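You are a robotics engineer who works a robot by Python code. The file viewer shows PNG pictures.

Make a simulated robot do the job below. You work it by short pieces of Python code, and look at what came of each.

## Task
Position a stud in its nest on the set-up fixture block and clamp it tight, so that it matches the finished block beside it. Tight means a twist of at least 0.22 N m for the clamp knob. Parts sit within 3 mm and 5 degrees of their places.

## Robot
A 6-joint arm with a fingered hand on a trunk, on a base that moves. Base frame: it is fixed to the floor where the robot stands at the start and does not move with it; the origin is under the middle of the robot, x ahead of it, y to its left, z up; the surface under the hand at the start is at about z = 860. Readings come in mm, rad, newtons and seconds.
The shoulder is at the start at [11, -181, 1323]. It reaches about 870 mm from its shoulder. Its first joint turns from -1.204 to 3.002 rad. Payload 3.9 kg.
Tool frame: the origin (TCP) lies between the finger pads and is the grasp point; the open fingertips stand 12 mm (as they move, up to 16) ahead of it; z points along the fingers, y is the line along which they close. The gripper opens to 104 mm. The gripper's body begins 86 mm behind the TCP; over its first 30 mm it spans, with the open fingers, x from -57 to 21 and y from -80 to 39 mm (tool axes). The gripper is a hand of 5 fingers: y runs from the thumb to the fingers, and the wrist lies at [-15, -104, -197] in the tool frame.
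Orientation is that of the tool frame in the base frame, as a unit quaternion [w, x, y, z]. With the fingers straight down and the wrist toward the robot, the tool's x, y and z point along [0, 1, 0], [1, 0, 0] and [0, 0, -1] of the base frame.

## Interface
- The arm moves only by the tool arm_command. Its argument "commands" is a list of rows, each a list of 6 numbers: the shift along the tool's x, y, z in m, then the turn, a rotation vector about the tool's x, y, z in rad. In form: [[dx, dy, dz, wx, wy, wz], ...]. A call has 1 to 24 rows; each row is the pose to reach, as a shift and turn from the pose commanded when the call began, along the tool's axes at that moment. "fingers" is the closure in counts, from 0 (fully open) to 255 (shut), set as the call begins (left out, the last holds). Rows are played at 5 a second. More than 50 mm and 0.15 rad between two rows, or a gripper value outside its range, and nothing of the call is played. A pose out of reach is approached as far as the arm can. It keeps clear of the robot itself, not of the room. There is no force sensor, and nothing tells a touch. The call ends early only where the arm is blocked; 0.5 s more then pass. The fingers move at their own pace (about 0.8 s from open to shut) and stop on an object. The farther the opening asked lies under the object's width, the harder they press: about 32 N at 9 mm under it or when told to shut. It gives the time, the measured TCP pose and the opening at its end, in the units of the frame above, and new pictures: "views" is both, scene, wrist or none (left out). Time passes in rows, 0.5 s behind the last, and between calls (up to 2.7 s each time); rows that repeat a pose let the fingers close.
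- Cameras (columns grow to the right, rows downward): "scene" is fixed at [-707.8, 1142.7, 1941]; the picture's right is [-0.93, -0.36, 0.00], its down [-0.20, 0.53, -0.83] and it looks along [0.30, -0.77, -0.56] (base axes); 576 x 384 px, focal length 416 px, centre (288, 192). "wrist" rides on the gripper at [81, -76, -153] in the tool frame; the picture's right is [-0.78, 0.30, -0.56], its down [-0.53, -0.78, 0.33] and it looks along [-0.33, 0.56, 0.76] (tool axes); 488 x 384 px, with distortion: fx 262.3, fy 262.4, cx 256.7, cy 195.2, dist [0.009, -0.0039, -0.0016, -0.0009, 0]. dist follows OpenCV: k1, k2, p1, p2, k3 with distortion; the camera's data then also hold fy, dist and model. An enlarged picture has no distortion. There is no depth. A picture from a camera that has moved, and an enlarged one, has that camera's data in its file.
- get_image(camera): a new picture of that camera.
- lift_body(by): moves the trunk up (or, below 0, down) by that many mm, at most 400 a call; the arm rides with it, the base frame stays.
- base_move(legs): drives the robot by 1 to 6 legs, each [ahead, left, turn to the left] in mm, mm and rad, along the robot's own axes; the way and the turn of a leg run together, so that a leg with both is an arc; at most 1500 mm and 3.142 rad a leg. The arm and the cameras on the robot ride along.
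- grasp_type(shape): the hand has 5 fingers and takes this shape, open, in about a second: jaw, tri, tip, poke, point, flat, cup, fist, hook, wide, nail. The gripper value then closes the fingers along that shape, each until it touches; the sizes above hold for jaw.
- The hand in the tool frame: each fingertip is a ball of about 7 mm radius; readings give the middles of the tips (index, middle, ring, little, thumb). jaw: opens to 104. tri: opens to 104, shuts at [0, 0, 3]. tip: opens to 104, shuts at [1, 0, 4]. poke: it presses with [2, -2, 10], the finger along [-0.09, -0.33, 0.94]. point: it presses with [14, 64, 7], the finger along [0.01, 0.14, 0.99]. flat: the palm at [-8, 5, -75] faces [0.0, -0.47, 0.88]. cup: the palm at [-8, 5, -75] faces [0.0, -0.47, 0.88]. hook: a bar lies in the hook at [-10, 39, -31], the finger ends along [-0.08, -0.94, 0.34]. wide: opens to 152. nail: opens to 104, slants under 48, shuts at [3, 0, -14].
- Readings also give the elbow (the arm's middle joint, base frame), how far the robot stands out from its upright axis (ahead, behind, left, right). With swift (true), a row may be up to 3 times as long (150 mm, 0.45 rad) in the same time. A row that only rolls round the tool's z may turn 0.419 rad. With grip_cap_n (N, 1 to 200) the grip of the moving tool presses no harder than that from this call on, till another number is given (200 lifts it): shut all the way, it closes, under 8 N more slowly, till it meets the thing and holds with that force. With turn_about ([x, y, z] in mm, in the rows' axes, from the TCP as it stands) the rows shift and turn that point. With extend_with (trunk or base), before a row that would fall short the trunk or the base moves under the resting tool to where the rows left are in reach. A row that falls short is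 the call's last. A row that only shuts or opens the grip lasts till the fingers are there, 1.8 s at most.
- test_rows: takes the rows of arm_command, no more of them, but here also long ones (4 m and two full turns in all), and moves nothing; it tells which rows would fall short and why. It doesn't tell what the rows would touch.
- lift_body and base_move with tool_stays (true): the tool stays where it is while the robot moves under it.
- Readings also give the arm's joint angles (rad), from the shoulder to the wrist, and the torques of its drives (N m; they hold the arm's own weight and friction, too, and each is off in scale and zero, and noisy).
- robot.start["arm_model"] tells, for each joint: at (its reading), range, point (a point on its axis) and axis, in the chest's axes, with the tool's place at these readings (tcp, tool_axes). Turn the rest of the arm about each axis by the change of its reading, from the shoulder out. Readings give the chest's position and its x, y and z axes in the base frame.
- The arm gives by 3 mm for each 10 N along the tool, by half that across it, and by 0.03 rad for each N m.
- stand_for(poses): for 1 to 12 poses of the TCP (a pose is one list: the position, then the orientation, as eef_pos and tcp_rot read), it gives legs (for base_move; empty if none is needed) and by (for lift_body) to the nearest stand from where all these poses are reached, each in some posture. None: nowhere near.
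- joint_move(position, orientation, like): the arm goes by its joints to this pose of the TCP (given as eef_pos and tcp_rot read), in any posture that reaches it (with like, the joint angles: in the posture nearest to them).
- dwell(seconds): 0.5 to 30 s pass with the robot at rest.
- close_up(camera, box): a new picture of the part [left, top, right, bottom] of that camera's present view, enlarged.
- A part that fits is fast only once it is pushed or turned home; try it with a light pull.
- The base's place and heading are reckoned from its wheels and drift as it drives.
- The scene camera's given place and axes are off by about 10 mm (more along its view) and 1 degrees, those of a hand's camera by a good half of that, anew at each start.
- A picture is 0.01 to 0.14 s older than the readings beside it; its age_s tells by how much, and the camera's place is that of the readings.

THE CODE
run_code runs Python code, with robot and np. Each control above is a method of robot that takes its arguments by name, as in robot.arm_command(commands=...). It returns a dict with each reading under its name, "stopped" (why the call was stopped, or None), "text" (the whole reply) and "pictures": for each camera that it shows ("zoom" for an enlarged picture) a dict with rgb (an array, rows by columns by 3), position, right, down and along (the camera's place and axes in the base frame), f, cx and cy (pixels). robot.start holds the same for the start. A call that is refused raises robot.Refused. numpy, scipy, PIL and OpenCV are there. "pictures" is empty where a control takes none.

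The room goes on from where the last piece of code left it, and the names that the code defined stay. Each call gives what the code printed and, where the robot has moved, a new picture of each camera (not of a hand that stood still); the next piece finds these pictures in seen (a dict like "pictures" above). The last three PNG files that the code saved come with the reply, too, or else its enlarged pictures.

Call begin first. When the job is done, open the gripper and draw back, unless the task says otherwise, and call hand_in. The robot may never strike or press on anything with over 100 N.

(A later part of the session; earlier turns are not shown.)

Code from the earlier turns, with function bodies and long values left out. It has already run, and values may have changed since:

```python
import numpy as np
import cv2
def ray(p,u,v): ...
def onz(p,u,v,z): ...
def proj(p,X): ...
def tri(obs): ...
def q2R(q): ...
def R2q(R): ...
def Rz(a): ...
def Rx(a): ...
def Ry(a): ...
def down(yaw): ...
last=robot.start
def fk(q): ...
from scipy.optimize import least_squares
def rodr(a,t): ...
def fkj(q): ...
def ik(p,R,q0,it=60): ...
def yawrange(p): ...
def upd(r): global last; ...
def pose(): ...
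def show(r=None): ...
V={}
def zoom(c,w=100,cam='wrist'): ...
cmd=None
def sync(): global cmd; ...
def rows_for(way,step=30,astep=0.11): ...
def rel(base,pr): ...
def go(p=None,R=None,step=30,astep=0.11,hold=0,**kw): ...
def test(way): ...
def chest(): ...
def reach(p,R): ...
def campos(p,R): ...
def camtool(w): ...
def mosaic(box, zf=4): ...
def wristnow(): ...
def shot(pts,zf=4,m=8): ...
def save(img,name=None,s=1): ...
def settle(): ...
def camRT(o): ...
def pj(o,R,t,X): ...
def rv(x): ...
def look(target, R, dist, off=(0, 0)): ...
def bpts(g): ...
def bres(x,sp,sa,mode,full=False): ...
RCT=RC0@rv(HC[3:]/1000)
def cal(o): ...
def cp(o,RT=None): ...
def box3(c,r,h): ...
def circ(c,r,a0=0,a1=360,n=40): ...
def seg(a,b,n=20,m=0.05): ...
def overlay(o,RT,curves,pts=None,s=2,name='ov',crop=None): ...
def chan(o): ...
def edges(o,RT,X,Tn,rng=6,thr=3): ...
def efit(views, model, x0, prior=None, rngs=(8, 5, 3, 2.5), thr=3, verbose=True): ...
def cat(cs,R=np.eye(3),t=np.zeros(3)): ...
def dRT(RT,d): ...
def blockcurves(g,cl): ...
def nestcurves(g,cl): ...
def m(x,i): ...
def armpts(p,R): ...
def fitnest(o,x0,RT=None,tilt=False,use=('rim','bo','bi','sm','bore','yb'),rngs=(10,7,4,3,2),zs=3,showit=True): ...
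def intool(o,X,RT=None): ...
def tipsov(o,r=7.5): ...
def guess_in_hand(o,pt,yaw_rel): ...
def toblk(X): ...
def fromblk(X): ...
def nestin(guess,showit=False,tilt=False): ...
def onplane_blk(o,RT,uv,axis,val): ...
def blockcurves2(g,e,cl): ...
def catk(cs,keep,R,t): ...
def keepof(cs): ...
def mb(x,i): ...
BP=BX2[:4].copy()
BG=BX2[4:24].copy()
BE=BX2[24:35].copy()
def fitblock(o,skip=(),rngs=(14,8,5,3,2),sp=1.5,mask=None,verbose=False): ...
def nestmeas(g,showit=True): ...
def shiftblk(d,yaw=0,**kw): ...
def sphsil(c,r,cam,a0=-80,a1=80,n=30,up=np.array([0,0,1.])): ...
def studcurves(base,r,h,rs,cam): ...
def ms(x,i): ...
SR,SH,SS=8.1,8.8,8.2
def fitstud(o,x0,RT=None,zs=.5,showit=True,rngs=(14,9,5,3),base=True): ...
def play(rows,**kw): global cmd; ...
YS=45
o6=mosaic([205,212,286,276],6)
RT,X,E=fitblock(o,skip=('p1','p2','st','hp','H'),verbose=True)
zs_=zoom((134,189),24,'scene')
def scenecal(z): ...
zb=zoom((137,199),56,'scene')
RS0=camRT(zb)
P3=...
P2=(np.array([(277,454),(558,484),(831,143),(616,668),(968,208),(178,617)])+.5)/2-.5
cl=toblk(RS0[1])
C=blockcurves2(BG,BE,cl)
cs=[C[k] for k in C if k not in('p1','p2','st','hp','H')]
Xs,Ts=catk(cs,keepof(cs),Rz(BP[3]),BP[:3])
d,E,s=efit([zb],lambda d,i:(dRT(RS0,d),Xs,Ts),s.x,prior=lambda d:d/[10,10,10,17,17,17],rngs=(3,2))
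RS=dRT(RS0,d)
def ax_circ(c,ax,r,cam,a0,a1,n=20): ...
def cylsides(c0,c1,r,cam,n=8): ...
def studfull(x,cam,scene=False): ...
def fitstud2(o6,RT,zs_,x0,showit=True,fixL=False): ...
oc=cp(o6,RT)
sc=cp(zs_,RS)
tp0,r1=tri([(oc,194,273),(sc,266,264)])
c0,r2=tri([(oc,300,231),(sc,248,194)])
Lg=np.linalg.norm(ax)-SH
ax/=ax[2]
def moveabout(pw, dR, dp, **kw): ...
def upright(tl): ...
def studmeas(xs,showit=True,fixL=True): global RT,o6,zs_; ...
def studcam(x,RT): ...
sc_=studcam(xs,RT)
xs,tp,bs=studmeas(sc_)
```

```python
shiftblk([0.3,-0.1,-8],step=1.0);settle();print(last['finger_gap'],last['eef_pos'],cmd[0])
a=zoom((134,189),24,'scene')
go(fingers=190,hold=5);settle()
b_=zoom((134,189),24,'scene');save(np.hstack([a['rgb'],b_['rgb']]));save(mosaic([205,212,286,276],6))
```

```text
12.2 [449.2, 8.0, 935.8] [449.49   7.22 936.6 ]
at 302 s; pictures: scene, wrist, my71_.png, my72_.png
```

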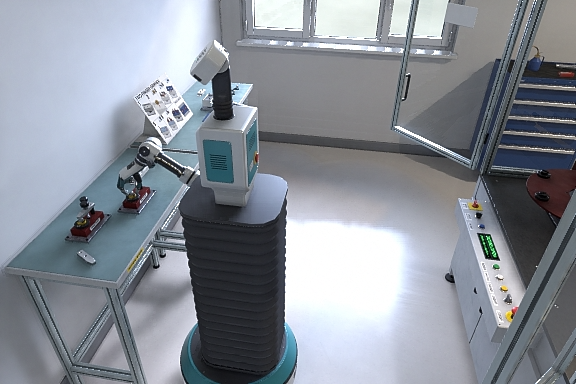

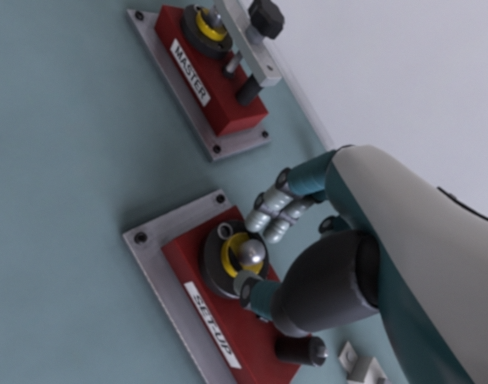

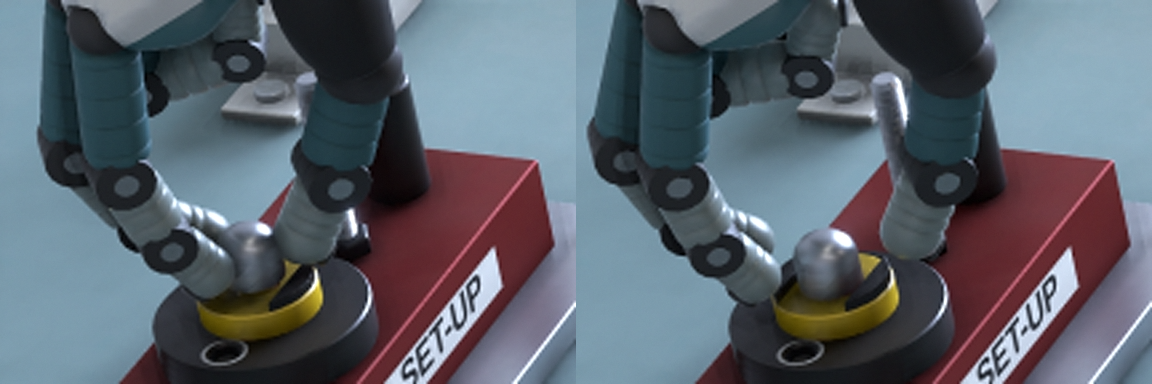

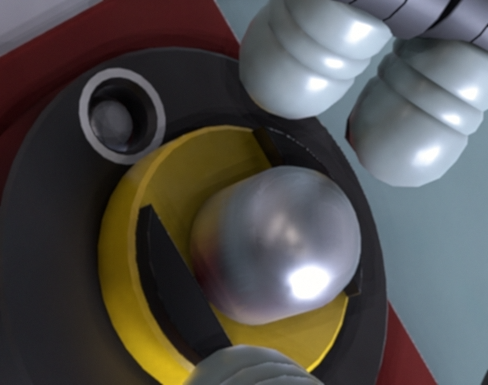

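```python
go(cmd[0]+[0,0,25],step=6);go(cmd[0]+[0,0,25],down(YS),step=10,fingers=60);settle()
o=mosaic([95,165,303,384],4);RT,X,E=fitblock(o,skip=('p1','p2'));o6=shot(box3(fromblk([0,0,25]),14,12),zf=6,m=0);zs_=zoom((134,191),24,'scene')
zs2=dict(zs_);zs2['rgb']=cv2.resize(zs_['rgb'],None,fx=.5,fy=.5,interpolation=cv2.INTER_AREA);zs2['f']/=2;zs2['cx']=(zs_['cx']+.5)/2-.5;zs2['cy']=(zs_['cy']+.5)/2-.5
m=lambda x,i:((RT,RS)[i],*cat(studcurves(x,SR,SH,SS,(RT,RS)[i][1])))
x,E,s=efit([o6,zs2],m,fromblk([0,.4,20]),rngs=(8,5,3,2));print('stud base in block',toblk(x))
save(overlay(o6,RT,[m(x,0)[1]],E[0],s=2));save(overlay(zs2,RS,[m(x,1)[1]],E[1],s=3))
```

```text
off by [-3.29 -0.12 -1.7 ] [ 0.07  0.05 -0.18]
inliers [(164, 305, 0.16)]
inliers [(16, 54, 0.28), (26, 54, 0.38)]
stud base in block [ 0.19  0.29 20.83]
at 305 s; pictures: scene, wrist, my73_.png, my74_.png
```

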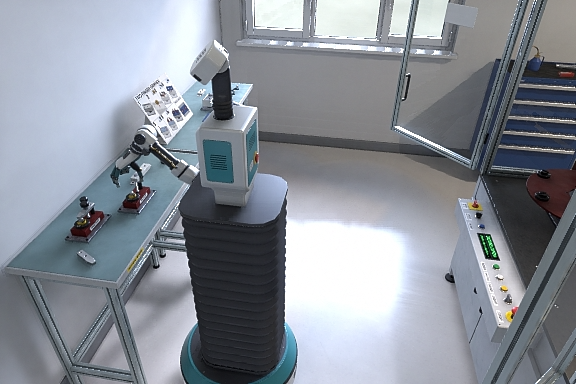

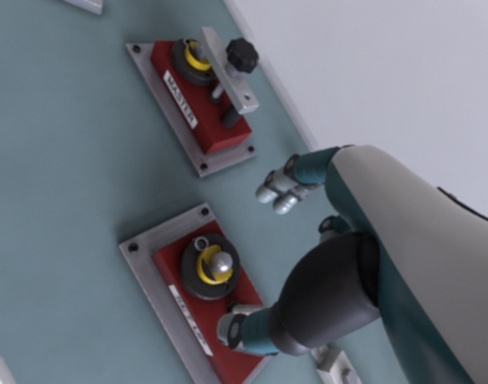

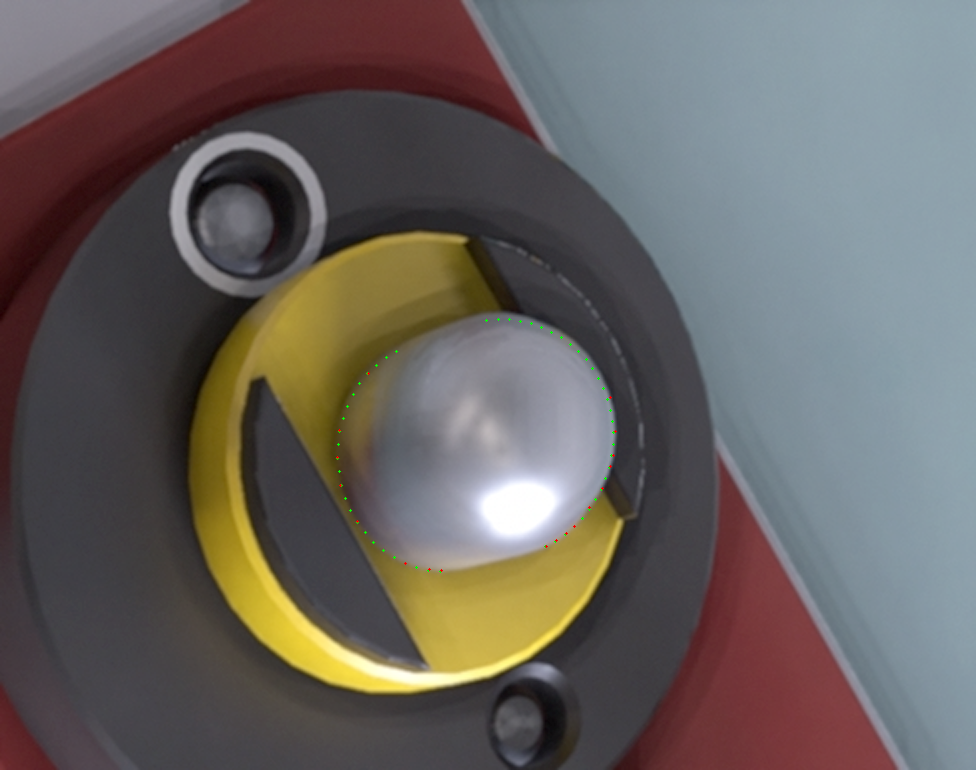

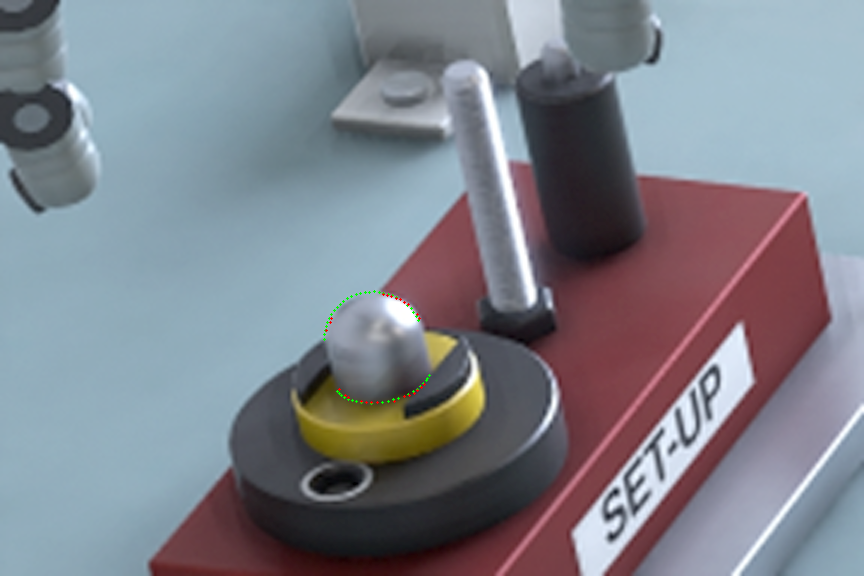

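```python
oc=cp(V['b_strap']);P={k:onz(oc,*uv,872) for k,uv in dict(nose=(58,104),big=(273,195),small=(386,243),tail=(423,259),e1=(68,87),e2=(46,121),w1=(180,118),w2=(143,174)).items()}
for k,v in P.items(): print(k,v)
d=P['small']-P['big'];print(np.linalg.norm(d),np.degrees(np.arctan2(d[1],d[0])),np.linalg.norm(P['nose']-P['big']),np.linalg.norm(P['tail']-P['big']),np.linalg.norm(P['w1']-P['w2']))
show()
```

```text
nose [345.58 363.26 872.  ]
big [398.05 349.55 872.  ]
small [429.02 341.39 872.  ]
tail [439.74 338.46 872.  ]
e1 [347.24 369.78 872.  ]
e2 [343.53 356.7  872.  ]
w1 [373.53 368.82 872.  ]
w2 [366.23 346.61 872.  ]
32.02881914656624 -14.757161400199138 54.228122344104605 43.14248307301221 23.387818038997334
{'clock': 305.3, 'eef_pos': [447.5, 8.7, 986.2], 'tcp_rot': [-0.002, 0.382, 0.924, 0.0], 'finger_gap': 78.5, 'joint angles': [0.339, -0.035, 0.0, 1.967, 0.305, -1.735, -0.435], 'robot x, y, heading': [-61.4, 65.3, 0.21], 'chest position': [-89.0, 57.1, 1322.1]}
at 305 s; pictures: none, as the robot has not moved
```

```python
go([480,0,1050],down(45))
upd(robot.base_move(legs=[[0,240,0]]));sync();show()
rod=fromblk([46.25,0,0])
test([([400,349,1000],down(75)),([400,349,872],down(75)),([400,349,1000],down(75)),([460,150,1030],down(40)),([*rod[:2],1000],down(12.5)),([*rod[:2],948],down(12.5))])
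print(reach([400,349,872],down(75)),reach([*rod[:2],948],down(12.5)))
```

```text
{'clock': 308.8, 'eef_pos': [427.2, 238.5, 1049.9], 'tcp_rot': [-0.003, 0.381, 0.925, 0.001], 'finger_gap': 78.5, 'joint angles': [0.52, 0.014, 0.0, 1.923, 0.365, -1.857, -0.37], 'robot x, y, heading': [-112.3, 300.7, 0.211], 'chest position': [-142.4, 293.1, 1321.6]}
would fall short: row 3 (row 3: the arm would meet the robot's body; short by 92.0 mm and 0.0 rad; another posture of the arm reaches the last pose; with extend_with the robot looks for a place from which the rows are in reach)
fingertips at the last pose, as now bent (base frame): [[503.0, -21.0, 944.0], [507.0, -38.0, 944.0], [458.0, -65.0, 1003.0], [459.0, -76.0, 1010.0], [413.0, -50.0, 945.0]]
(array([ 0.42, -0.18,  0.  ,  1.46,  0.39, -1.54, -1.  ]), np.float64(0.0)) (array([ 0.18,  0.75,  0.  ,  1.67,  0.73, -1.17,  0.07]), np.float64(0.0))
at 309 s; pictures: scene, wrist
```

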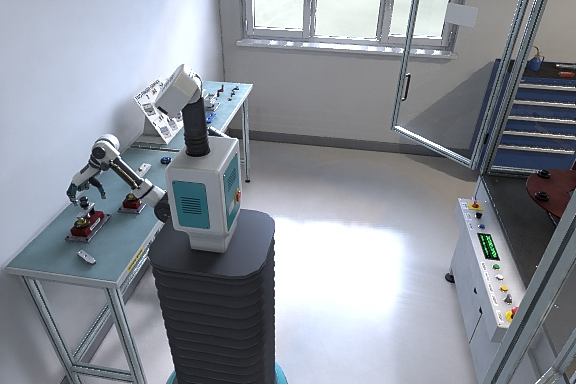

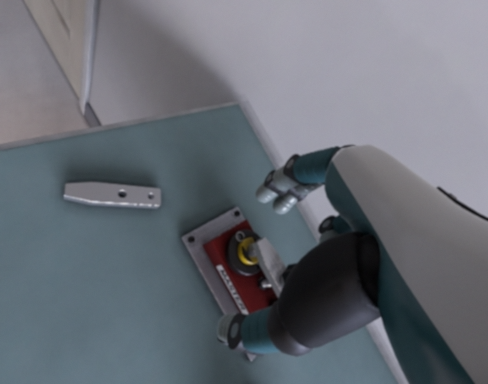

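```python
upd(robot.base_move(legs=[[0,70,0]]));sync();show()
print(reach([400,349,872],down(75)),reach([*rod[:2],948],down(12.5)),reach([*rod[:2],1000],down(12.5)))
test([([400,349,1000],down(75)),([400,349,872],down(75)),([400,349,1000],down(75)),([420,150,1000],down(40)),([*rod[:2],1000],down(12.5)),([*rod[:2],948],down(12.5))])
```

```text
{'clock': 310.4, 'eef_pos': [412.5, 303.2, 1050.5], 'tcp_rot': [-0.001, 0.382, 0.924, 0.001], 'finger_gap': 78.5, 'joint angles': [0.52, 0.016, 0.0, 1.923, 0.367, -1.857, -0.368], 'robot x, y, heading': [-127.6, 368.5, 0.215], 'chest position': [-155.2, 358.9, 1321.6]}
(array([ 0.42, -0.01,  0.  ,  1.49,  0.56, -1.57, -1.  ]), np.float64(0.0)) (array([ 0.23,  0.85,  0.  ,  1.48,  0.9 , -1.09, -0.09]), np.float64(0.0)) (array([ 0.25,  0.95,  0.  ,  1.57,  0.95, -1.16, -0.01]), np.float64(0.0))
every row is in reach
fingertips at the last pose, as now bent (base frame): [[502.0, -19.0, 943.0], [507.0, -37.0, 943.0], [458.0, -64.0, 1002.0], [459.0, -75.0, 1009.0], [412.0, -49.0, 944.0]]
at 310 s; pictures: scene, wrist
```

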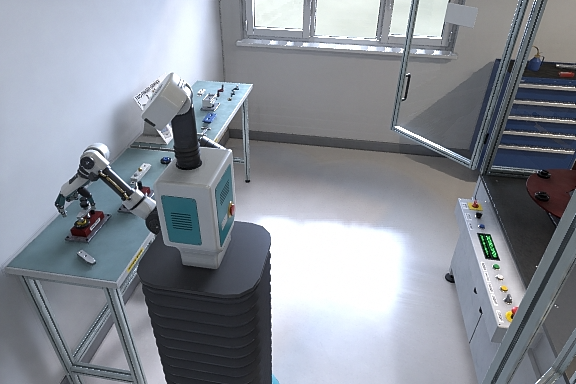

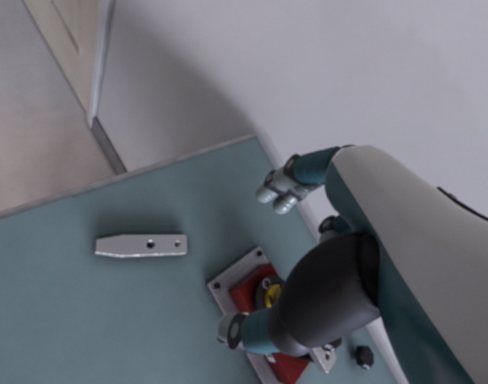

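```python
TV=[];SB=[[345,372,872],[343,352,860],[443,350,872],[437,326,860]]
for p,y in [([405,345,1000],50),([400,345,950],75),([410,350,950],105)]:
    print(reach(p,down(y)))
    go([p[0],p[1],cmd[0][2]],down(y),fingers=0);go(p,step=15);settle()
    o=shot(SB,zf=6,m=4);TV.append(o);save(o)
```

```text
(array([ 0.45, -0.1 ,  0.  ,  1.84,  0.29, -1.75, -0.51]), np.float64(0.1))
(array([ 0.47, -0.  ,  0.  ,  1.66,  0.58, -1.76, -0.88]), np.float64(0.0))
(array([ 0.67,  0.01,  0.  ,  1.35,  0.71, -1.95, -1.33]), np.float64(0.0))
at 319 s; pictures: scene, wrist, my75_.png, my76_.png, my77_.png
```

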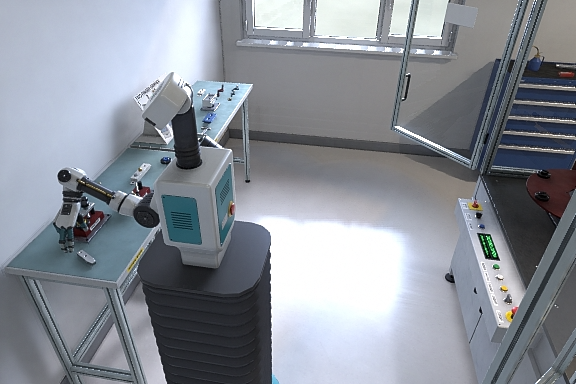

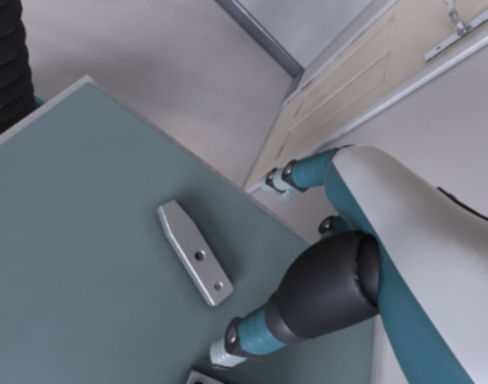

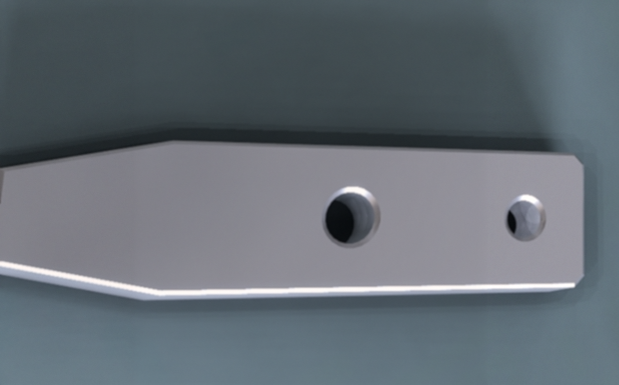

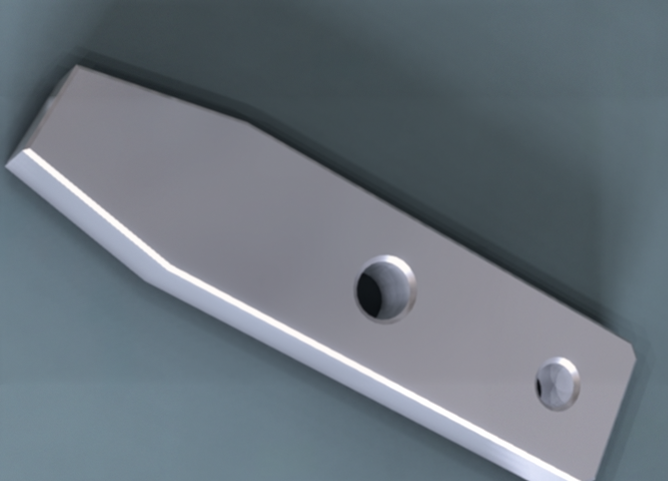

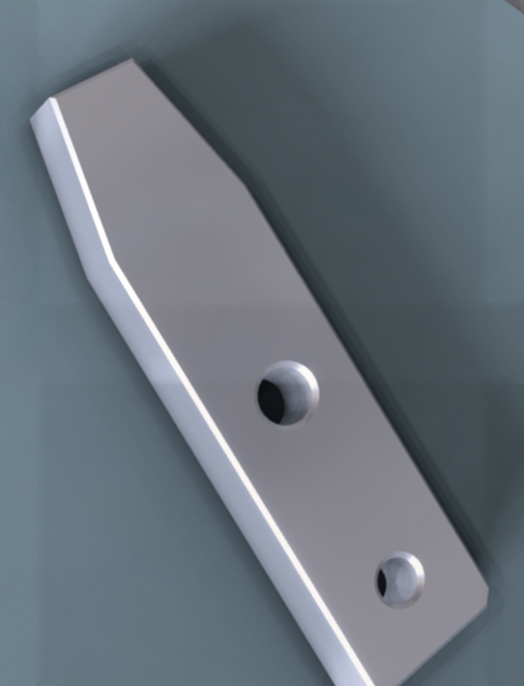

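```python
TVc=[cp(o) for o in TV]
tb,r1=tri([(o,*x) for o,x in zip(TVc,[(351,216),(385,289),(288,394)])]);ts,r2=tri([(o,*x) for o,x in zip(TVc,[(525,217),(558,383),(400,580)])]);print(tb,r1,ts,r2)
def strapcurves(g):
    hs,rb,rs,w,xt,xn,wn,xe,th,wh=g
    return dict(big=circ([0,0,0],rb,n=30),sm=circ([hs,0,0],rs,n=24),far=seg([xt,w,0],[xe-2,w,0],36),fart=seg([xn,wn,0],[xt,w,0],16),tail=seg([xe,-w+2,0],[xe,w-2,0],14),
      near=seg([xt,-w,-th],[xe-2,-w,-th],30),neart=seg([xn,-wn,-th],[xt,-w,-th],14))
def mt(x,i):
    RT=dRT(cal(TV[i]),np.r_[x[14+3*i:17+3*i],0,0,0]);return (RT,*cat(list(strapcurves(x[4:14]).values()),Rz(x[3]),x[:3]))
d=ts-tb;yw=np.degrees(np.arctan2(d[1],d[0]))
def f(x):
    out=[]
    for i,(a,b) in enumerate(zip([(351,216),(385,289),(288,394)],[(525,217),(558,383),(400,580)])):
        RT=dRT(cal(TV[i]),np.r_[x[4+3*i:7+3*i],0,0,0]);out.append((pj(TV[i],*RT,np.array([[0,0,0],[32.2,0,0]])@Rz(x[3]).T+x[:3])-[a,b]).ravel())
    return np.r_[np.concatenate(out),x[4:]/.5]
s=least_squares(f,np.r_[tb,yw,np.zeros(9)]);print(s.x)
for i,pts in enumerate([[(173,141),(574,155),(584,165),(146,299)],[(79,65),(247,120),(629,342),(636,356)],[(133,59),(245,183),(487,590)]]):
    oc=cp(TV[i],dRT(cal(TV[i]),np.r_[s.x[4+3*i:7+3*i],0,0,0]));print([np.round(Rz(s.x[3]).T@(onz(oc,*uv,s.x[2])-s.x[:3]),1)[:2] for uv in pts])
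x0=np.r_[s.x[:4],32.2,5.3,4.0,12.3,-29,-54,7.2,43.5,12,0,s.x[4:]]
x,E,s=efit(TV,mt,x0,prior=lambda y:np.r_[y[14:]/.5,y[13],(y[4]-32.2)/.05,(y[8]+29)/3,(y[9]+54)/.2],rngs=(6,4,3,2),thr=2);print(x);TX=x.copy();TG=TX[4:14]
for i in (1,2): save(overlay(TV[i],mt(x,i)[0],[mt(x,i)[1]],E[i],s=2))
```

```text
[397.46 349.78 871.82] [array([ 7.4, -3.6]), array([-4.6,  0.6]), array([-3.7, -2.3])] [428.66 341.21 871.83] [array([ 6.9, -3.3]), array([-4.8,  1.6]), array([-2.9, -3.1])]
[397.2  349.58 872.71 -15.35   1.18   0.06   0.47  -0.5   -0.23  -0.3   -0.67   0.17  -0.17]
[array([-30.3,  11.7]), array([42. , 11.3]), array([44. ,  9.5]), array([-32.2, -12.9])]
[array([-54.8,   6.8]), array([-30.3,  12. ]), array([41.6, 11.5]), array([43.7, 10.1])]
[array([-55. ,   6.7]), array([-30.3,  11.7]), array([42.1, 10.9])]
inliers [(123, 164, 0.04), (124, 164, 0.09), (109, 164, 0.07)]
[397.88 349.4  871.61 -15.35  32.21   4.75   3.83  12.11 -30.84 -54.     7.49  43.68  10.8   -0.     1.27   0.15   0.28  -0.62  -0.29  -0.18  -0.65
   0.14  -0.1 ]
at 319 s; pictures: my78_.png, my79_.png
```

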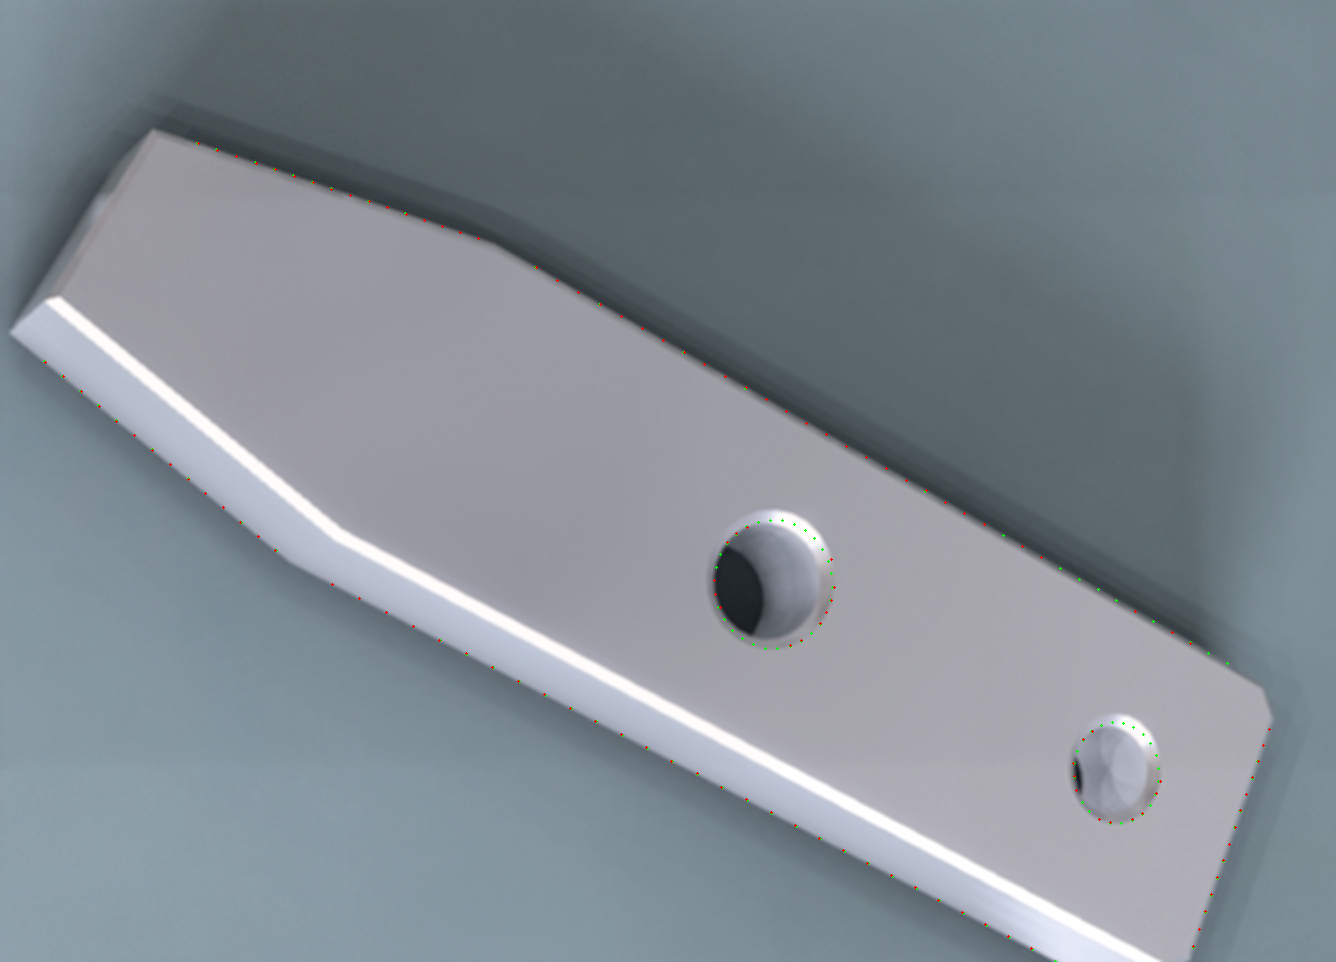

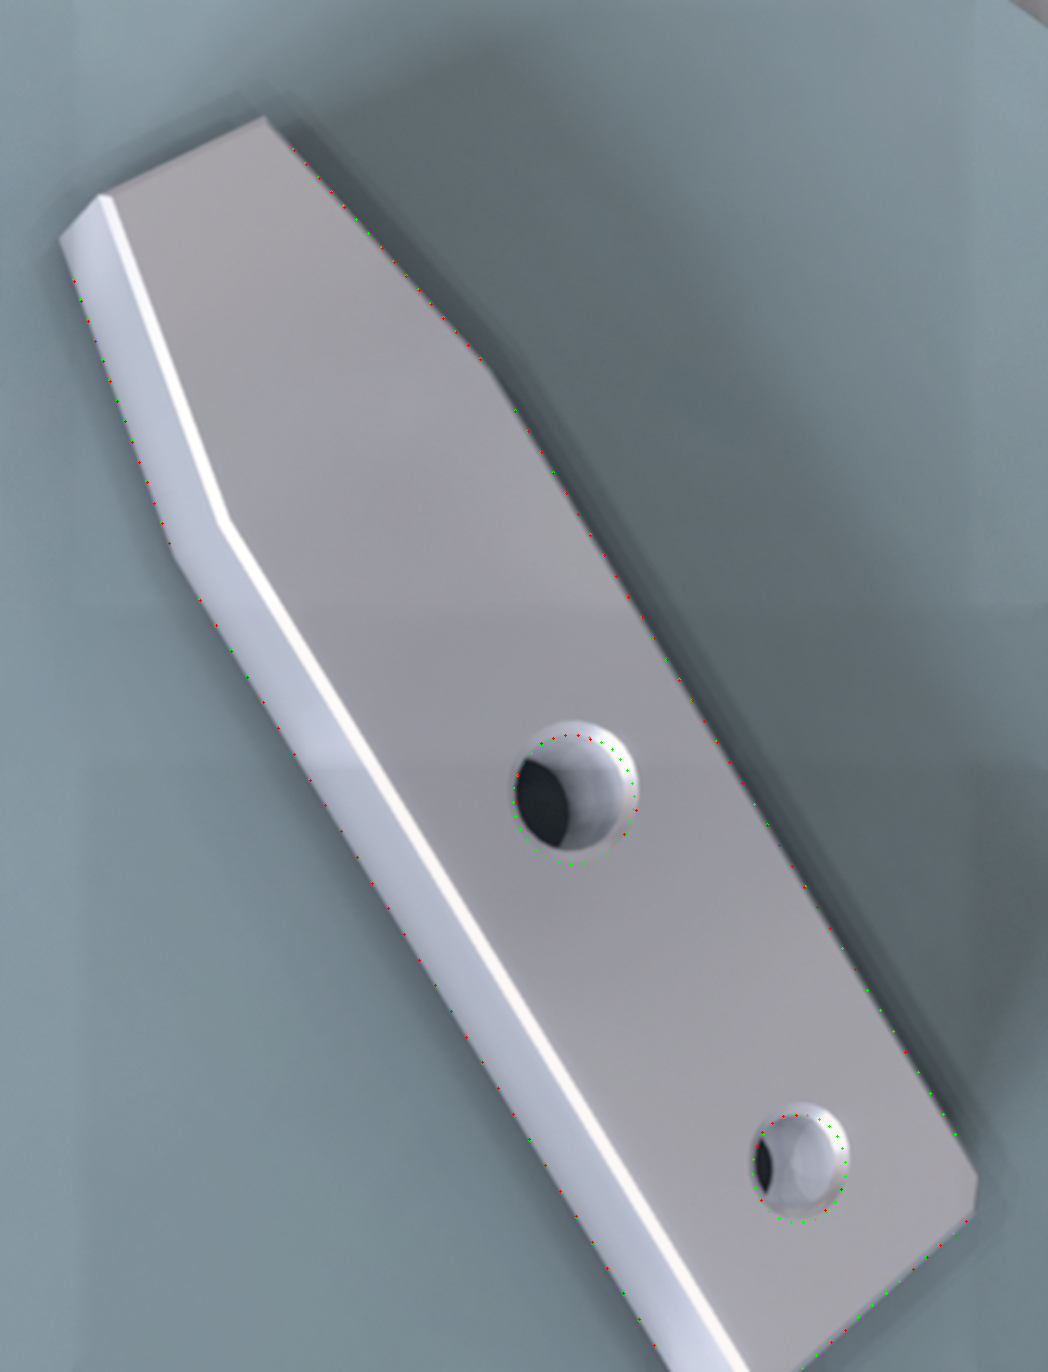

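```python
def strapcurves(g):
    hs,rb,rs,w,xt,xn,wn,xe,th,ch,wf=g
    return dict(big=circ([0,0,0],rb,n=30),sm=circ([hs,0,0],rs,n=24),bigi=circ([0,0,-ch],rb-ch,n=30),smi=circ([hs,0,-ch],rs-ch,n=24),
      far=seg([xt,wf,0],[xe-2,wf,0],36),fart=seg([xn,wn-(w-wf),0],[xt,wf,0],16),tail=seg([xe,-w+2,0],[xe,w-2,0],14),
      near=seg([xt,-w,-th],[xe-2,-w,-th],30),neart=seg([xn,-wn,-th],[xt,-w,-th],14))
def mt(x,i):
    RT=dRT(cal(TV[i]),np.r_[x[15+3*i:18+3*i],0,0,0]);return (RT,*cat(list(strapcurves(x[4:15]).values()),Rz(x[3]),x[:3]))
s=least_squares(f,np.r_[tb,yw,np.zeros(9)])
x0=np.r_[s.x[:4],32.2,5.2,4.2,12.05,-30.5,-54,7.3,43.9,11.3,.8,11.7,s.x[4:]]
x,E,s=efit(TV,mt,x0,prior=lambda y:np.r_[y[15:]/.5,(y[4]-32.2)/.05,(y[8]+30.5)/1,(y[9]+54)/.2,(y[7]-y[14]-.33)/.1],rngs=(2.5,2,2),thr=1.5);print(x);TX=x.copy();TG=TX[4:15]
save(overlay(TV[1],mt(x,1)[0],[mt(x,1)[1]],E[1],s=2))
```

```text
inliers [(160, 218, 0.19), (184, 218, 0.08), (139, 218, 0.14)]
[397.28 349.61 872.4  -15.36  32.21   5.1    4.1   12.17 -30.36 -54.     7.43  43.86  11.35   0.86  11.86   1.4    0.13  -0.1   -0.71  -0.26  -0.04
  -0.69   0.13   0.14]
at 319 s; pictures: my80_.png
```

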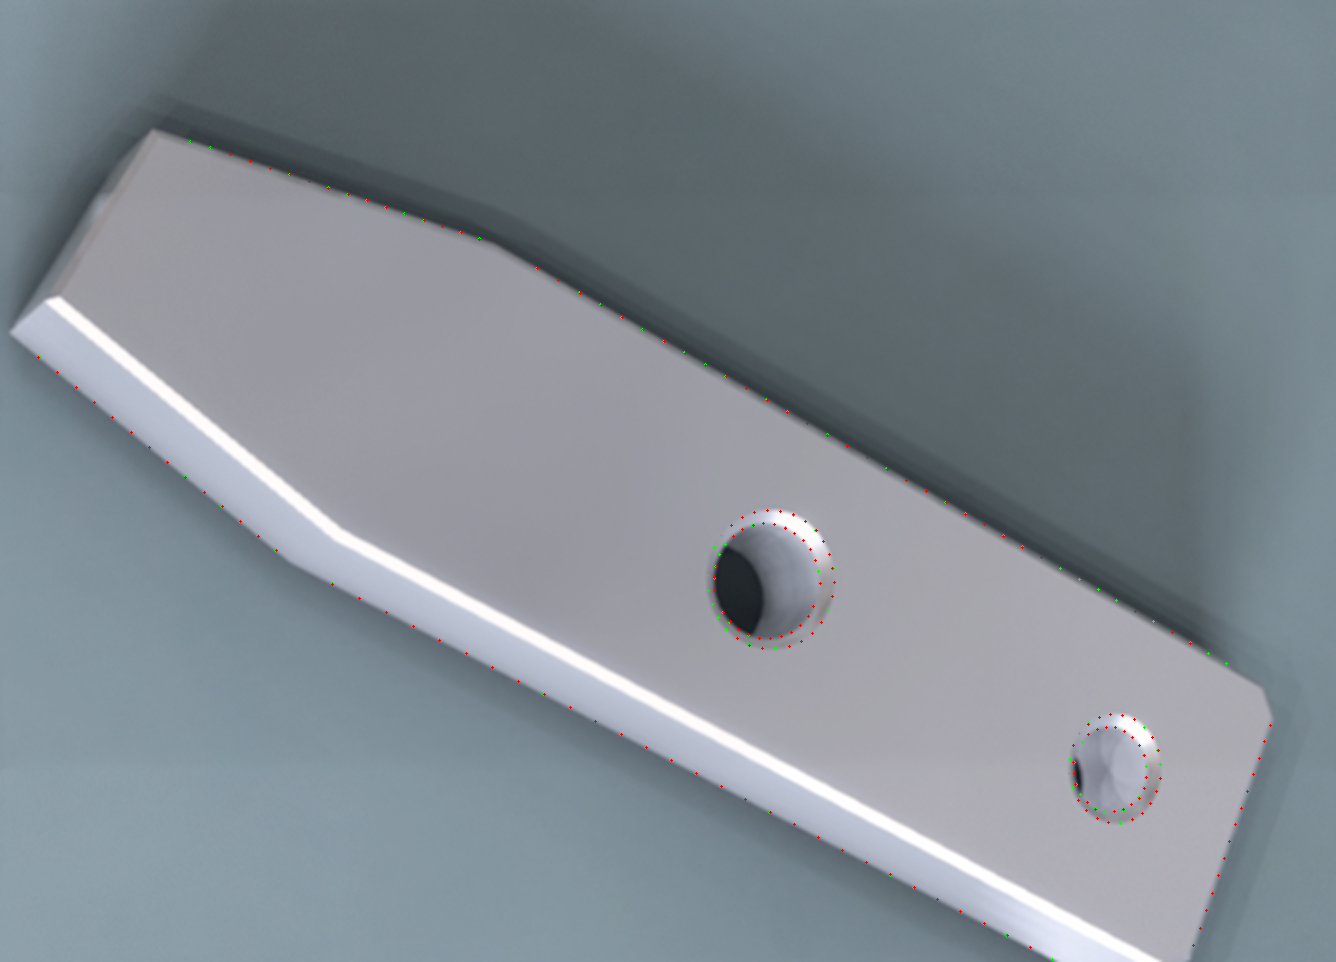

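```python
TU=('big','sm','bigi','smi','far','fart','tail','near','neart')
def fitstrap(o,x0,RT=None,tilt=False,zs=2,rngs=(14,9,5,3,2),showit=True,use=TU):
    RT=RT or cal(o);x0=np.r_[x0,0,0][:6].astype(float);C=strapcurves(TG)
    def m(x,i,use=use): return (RT,*cat([C[k] for k in use],Rz(x[3])@Ry(x[5])@Rx(x[4]),x[:3]))
    pr=lambda y:np.r_[(y[2]-x0[2])/zs,(y[4:]-x0[4:]*tilt)/(2 if tilt else .01)]
    x,E,s=efit([o],lambda x,i:m(x,i,[k for k in use if k not in('big','sm','bigi','smi')]),x0,prior=pr,rngs=rngs[:3],thr=2,verbose=False)
    x,E,s=efit([o],m,x,prior=pr,rngs=rngs[3:],thr=1.5)
    if showit: save(overlay(o,RT,[m(x,0)[1]],E[0],s=1))
    return x
def Rstrap(x): return Rz(x[3])@Ry(x[5])@Rx(x[4])
SBOX=[178,178,310,300]
def strapin(g,showit=False,tilt=False):
    o=mosaic(SBOX,6);x=fitstrap(o,guess_in_hand(o,g[:3],g[3]),tilt=tilt,showit=showit)
    R,t=cal(o);Rt=R@RCT.T;e=intool(o,x[:3]);yr=(x[3]-np.degrees(np.arctan2(Rt[1,1],Rt[0,1]))+180)%360-180
    print('  in tool',e,'yaw rel %.2f'%yr,'world',x,'gap',last['finger_gap']);return np.r_[e,yr],x
YT=TX[3]+90;tg=TX[:3]+Rz(TX[3])@[-3.9,0,0]
go([tg[0],tg[1],950],down(YT),fingers=150);go([tg[0],tg[1],884],step=14);settle()
g,x=strapin([-3.9,0,12,-90],True)
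```

```text
inliers [(114, 218, 0.1)]
  in tool [-2.58  1.48 10.88] yaw rel -89.93 world [396.86 350.43 873.18 -15.3   -0.    -0.  ] gap 42.6
at 323 s; pictures: scene, wrist, my81_.png
```

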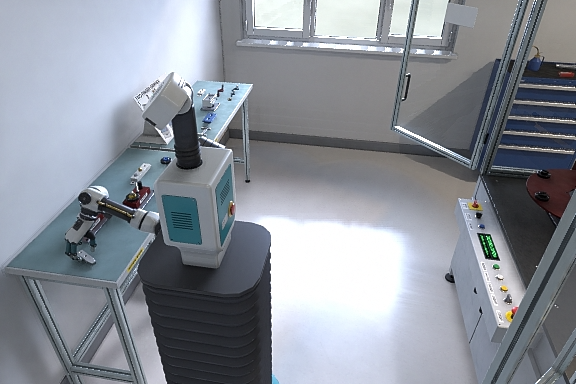

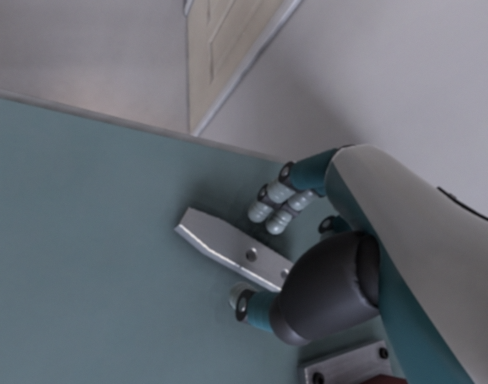

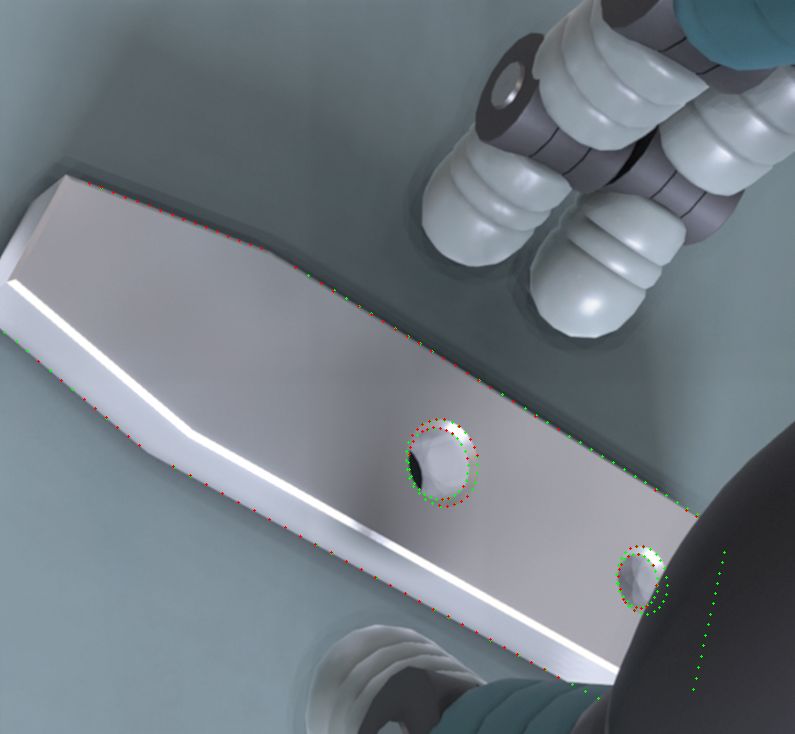

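```python
RT1=mt(TX,1)[0];oc=cp(TV[1],RT1)
nx=[(Rz(TX[3]).T@(onz(oc,*uv,TX[2]-TG[8])-TX[:3])) for uv in [(5,166),(28,131),(62,83)]];print(nx)
_sc=strapcurves
XN=float(np.mean([n[0] for n in nx]))
x_,E,s=efit([TV[1]],lambda y,i:(RT1,*cat([seg([y[0],-6.5,-TG[8]],[y[0],6.5,-TG[8]],16)],Rz(TX[3]),TX[:3])),[XN],rngs=(4,2));XN=x_[0];print(XN)
def strapcurves(g):
    C=_sc(g);C['nose']=seg([XN,-6.5,-g[8]],[XN,6.5,-g[8]],16);return C
TU=('big','sm','bigi','smi','far','fart','near','neart','nose');fitstrap.__defaults__=fitstrap.__defaults__[:-1]+(TU,)
SBOX=[170,182,303,300]
g,x=strapin(g)
go(cmd[0]+cmd[1]@[g[0]+3.9,g[1]-0.3,g[2]+0.3],step=4,fingers=175);settle();g,x=strapin([-3.9,0.3,0,-90],True);show();print(last['fingertips'])
```

```text
[array([-55.33,  -7.12, -11.35]), array([-55.22,  -1.26, -11.35]), array([-54.77,   7.24, -11.35])]
inliers [(11, 16, 0.04)]
-55.350759487055576
inliers [(125, 220, 0.19)]
  in tool [-2.46  1.4  10.67] yaw rel -89.92 world [396.72 350.38 873.38 -15.29   0.    -0.  ] gap 42.6
inliers [(99, 220, 0.18)]
  in tool [-4.2  -0.29 -0.93] yaw rel -89.88 world [396.81 349.18 872.99 -15.27   0.    -0.  ] gap 30.2
{'clock': 324.3, 'eef_pos': [392.5, 350.3, 871.7], 'tcp_rot': [0.001, 0.134, 0.991, 0.0], 'finger_gap': 30.2, 'joint angles': [0.393, -0.035, 0.0, 1.529, 0.527, -1.578, -0.988], 'robot x, y, heading': [-127.6, 368.2, 0.215], 'chest position': [-154.2, 357.7, 1322.2]}
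[[9.0, 23.2, 4.2], [-9.2, 23.7, 3.9], [-24.1, -7.0, -55.4], [-35.9, -7.6, -61.5], [-0.2, -24.1, 2.7]]
at 324 s; pictures: scene, wrist, my82_.png
```

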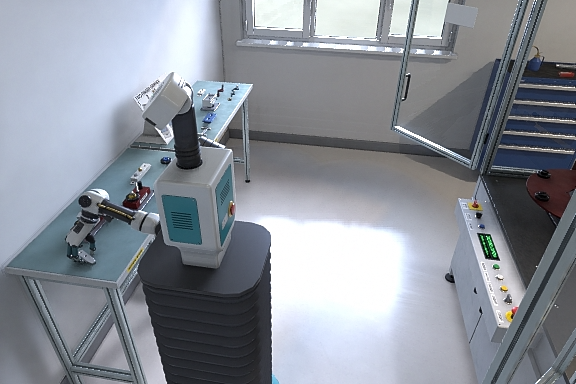

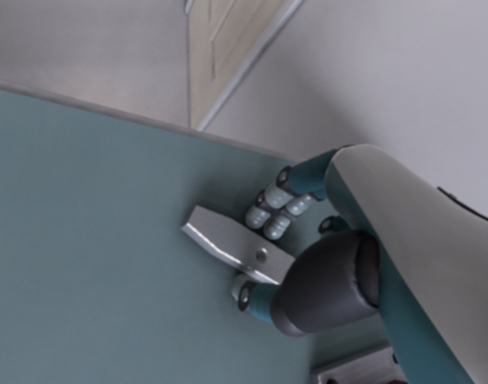

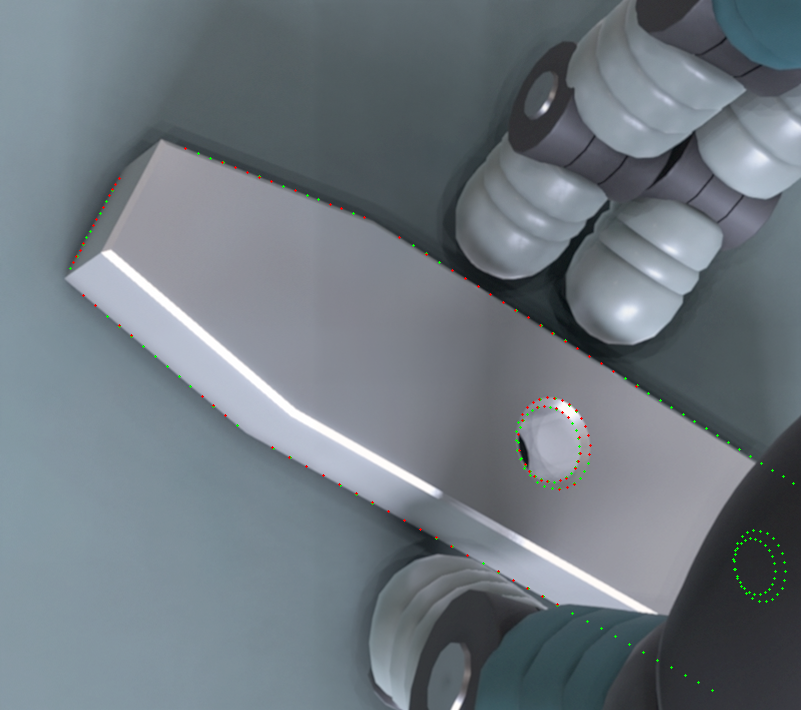

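```python
go(fingers=192,grip_cap_n=10,hold=3);print(last['finger_gap'],last['fingertips'])
go(fingers=212,hold=5);print(last['finger_gap'],last['fingertips']);g,x=strapin(g,tilt=True)
go(cmd[0]+[0,0,6],step=2);settle();g,x=strapin(g,tilt=True);print(last['fingertips'])
upd(robot.dwell(seconds=10));g,x=strapin(g,True,tilt=True);print(last['fingertips'])
save(zoom((84,252),36,'scene'))
```

```text
23.0 [[9.8, 18.8, 4.2], [-9.1, 19.7, 2.6], [-24.3, -5.6, -60.3], [-36.6, -8.1, -65.4], [-0.2, -18.2, 3.0]]
21.8 [[8.8, 18.3, 4.2], [-8.1, 18.4, 4.0], [-25.6, -5.1, -65.7], [-36.6, -5.7, -70.3], [0.0, -15.8, 2.0]]
inliers [(77, 220, 0.17)]
  in tool [-4.06  1.35 -1.03] yaw rel -89.50 world [397.23 350.82 873.08 -14.89  -1.22  -1.01] gap 21.8
inliers [(71, 220, 0.13)]
  in tool [-4.06  1.31 -0.61] yaw rel -88.09 world [396.8  351.92 879.05 -13.47   0.12  -0.68] gap 21.8
[[8.8, 18.3, 4.2], [-8.1, 18.4, 4.0], [-24.3, -4.5, -64.3], [-36.6, -5.7, -70.3], [0.0, -15.8, 2.0]]
inliers [(70, 220, 0.13)]
  in tool [-4.7   1.07 -0.96] yaw rel -88.29 world [397.36 351.41 879.4  -13.68   0.35  -0.09] gap 22.6
[[8.1, 16.9, 2.7], [-8.8, 19.0, 4.4], [-24.3, -4.5, -64.3], [-36.6, -5.7, -70.3], [-1.3, -16.8, 2.5]]
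at 339 s; pictures: scene, wrist, my83_.png, my84_.png
```

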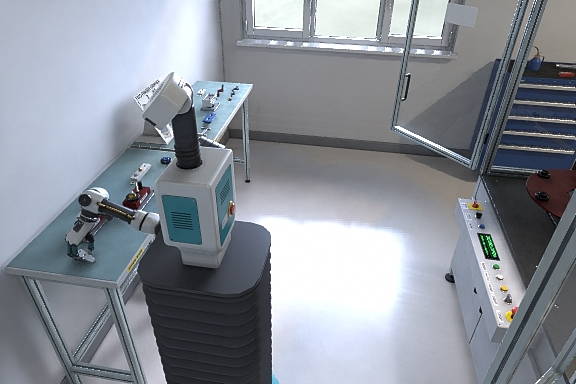

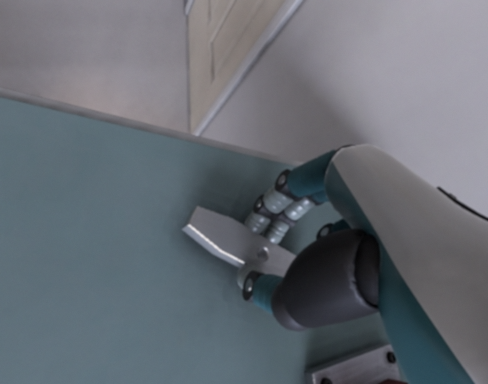

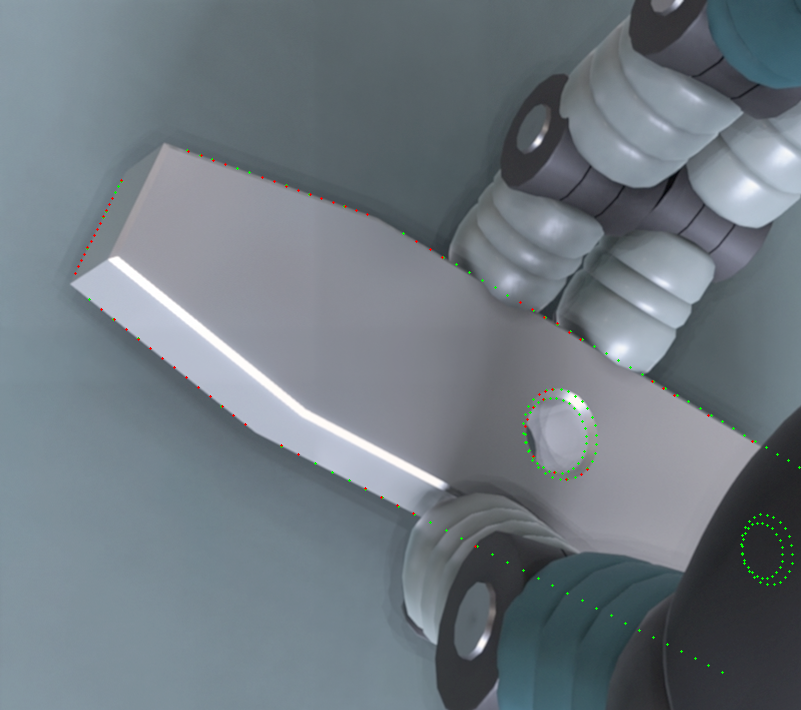

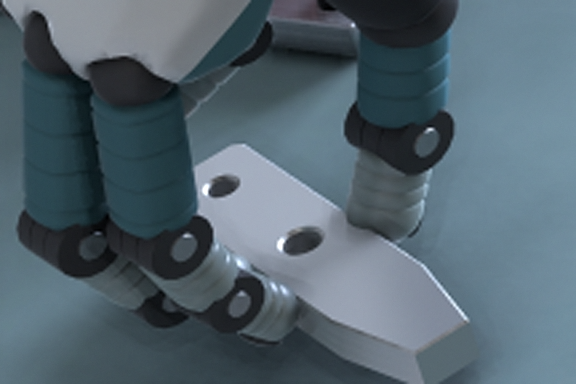

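```python
YF=BP[3]-g[3];print(YF)
tg=fromblk([46.25,0,0])-down(YF)@[g[0],g[1],0]
way=[([cmd[0][0],cmd[0][1],930],cmd[1]),([400,200,960],down(50)),([425,80,990],down(25)),([tg[0],tg[1],990],down(YF))]
r=test(way)
assert 'every row' in r['text']
go(way[0][0],step=10);play(rows_for(way[1:],step=18,astep=0.06));settle();print(last['finger_gap']);g,x=strapin(g,tilt=True)
o=mosaic([60,110,310,384],4);RT,X,E=fitblock(o,skip=('p1','p2','st','hp','H'),verbose=True,rngs=(24,16,8,5,3,2),sp=4)
save(overlay(o,RT,[X],E,s=1));zs_=zoom((138,184),40,'scene');save(zs_)
```

```text
10.809278015330719
every row is in reach
fingertips at the last pose, as now bent (base frame): [[472.0, -23.0, 986.0], [478.0, -39.0, 985.0], [458.0, -59.0, 1054.0], [458.0, -71.0, 1059.0], [441.0, -38.0, 986.0]]
20.8
inliers [(63, 220, 0.25)]
  in tool [-5.38  1.63  0.54] yaw rel -88.10 world [458.8  -39.07 988.21 -77.19  -0.06  -1.09] gap 20.8
inliers [(165, 300, 0.15)]
cam corr [ 1.3   0.49 -0.18 -1.    0.83 -0.64] sd [0.32 0.28 0.18 0.96 1.27 0.41]
at 347 s; pictures: scene, wrist, my85_.png, my86_.png
```

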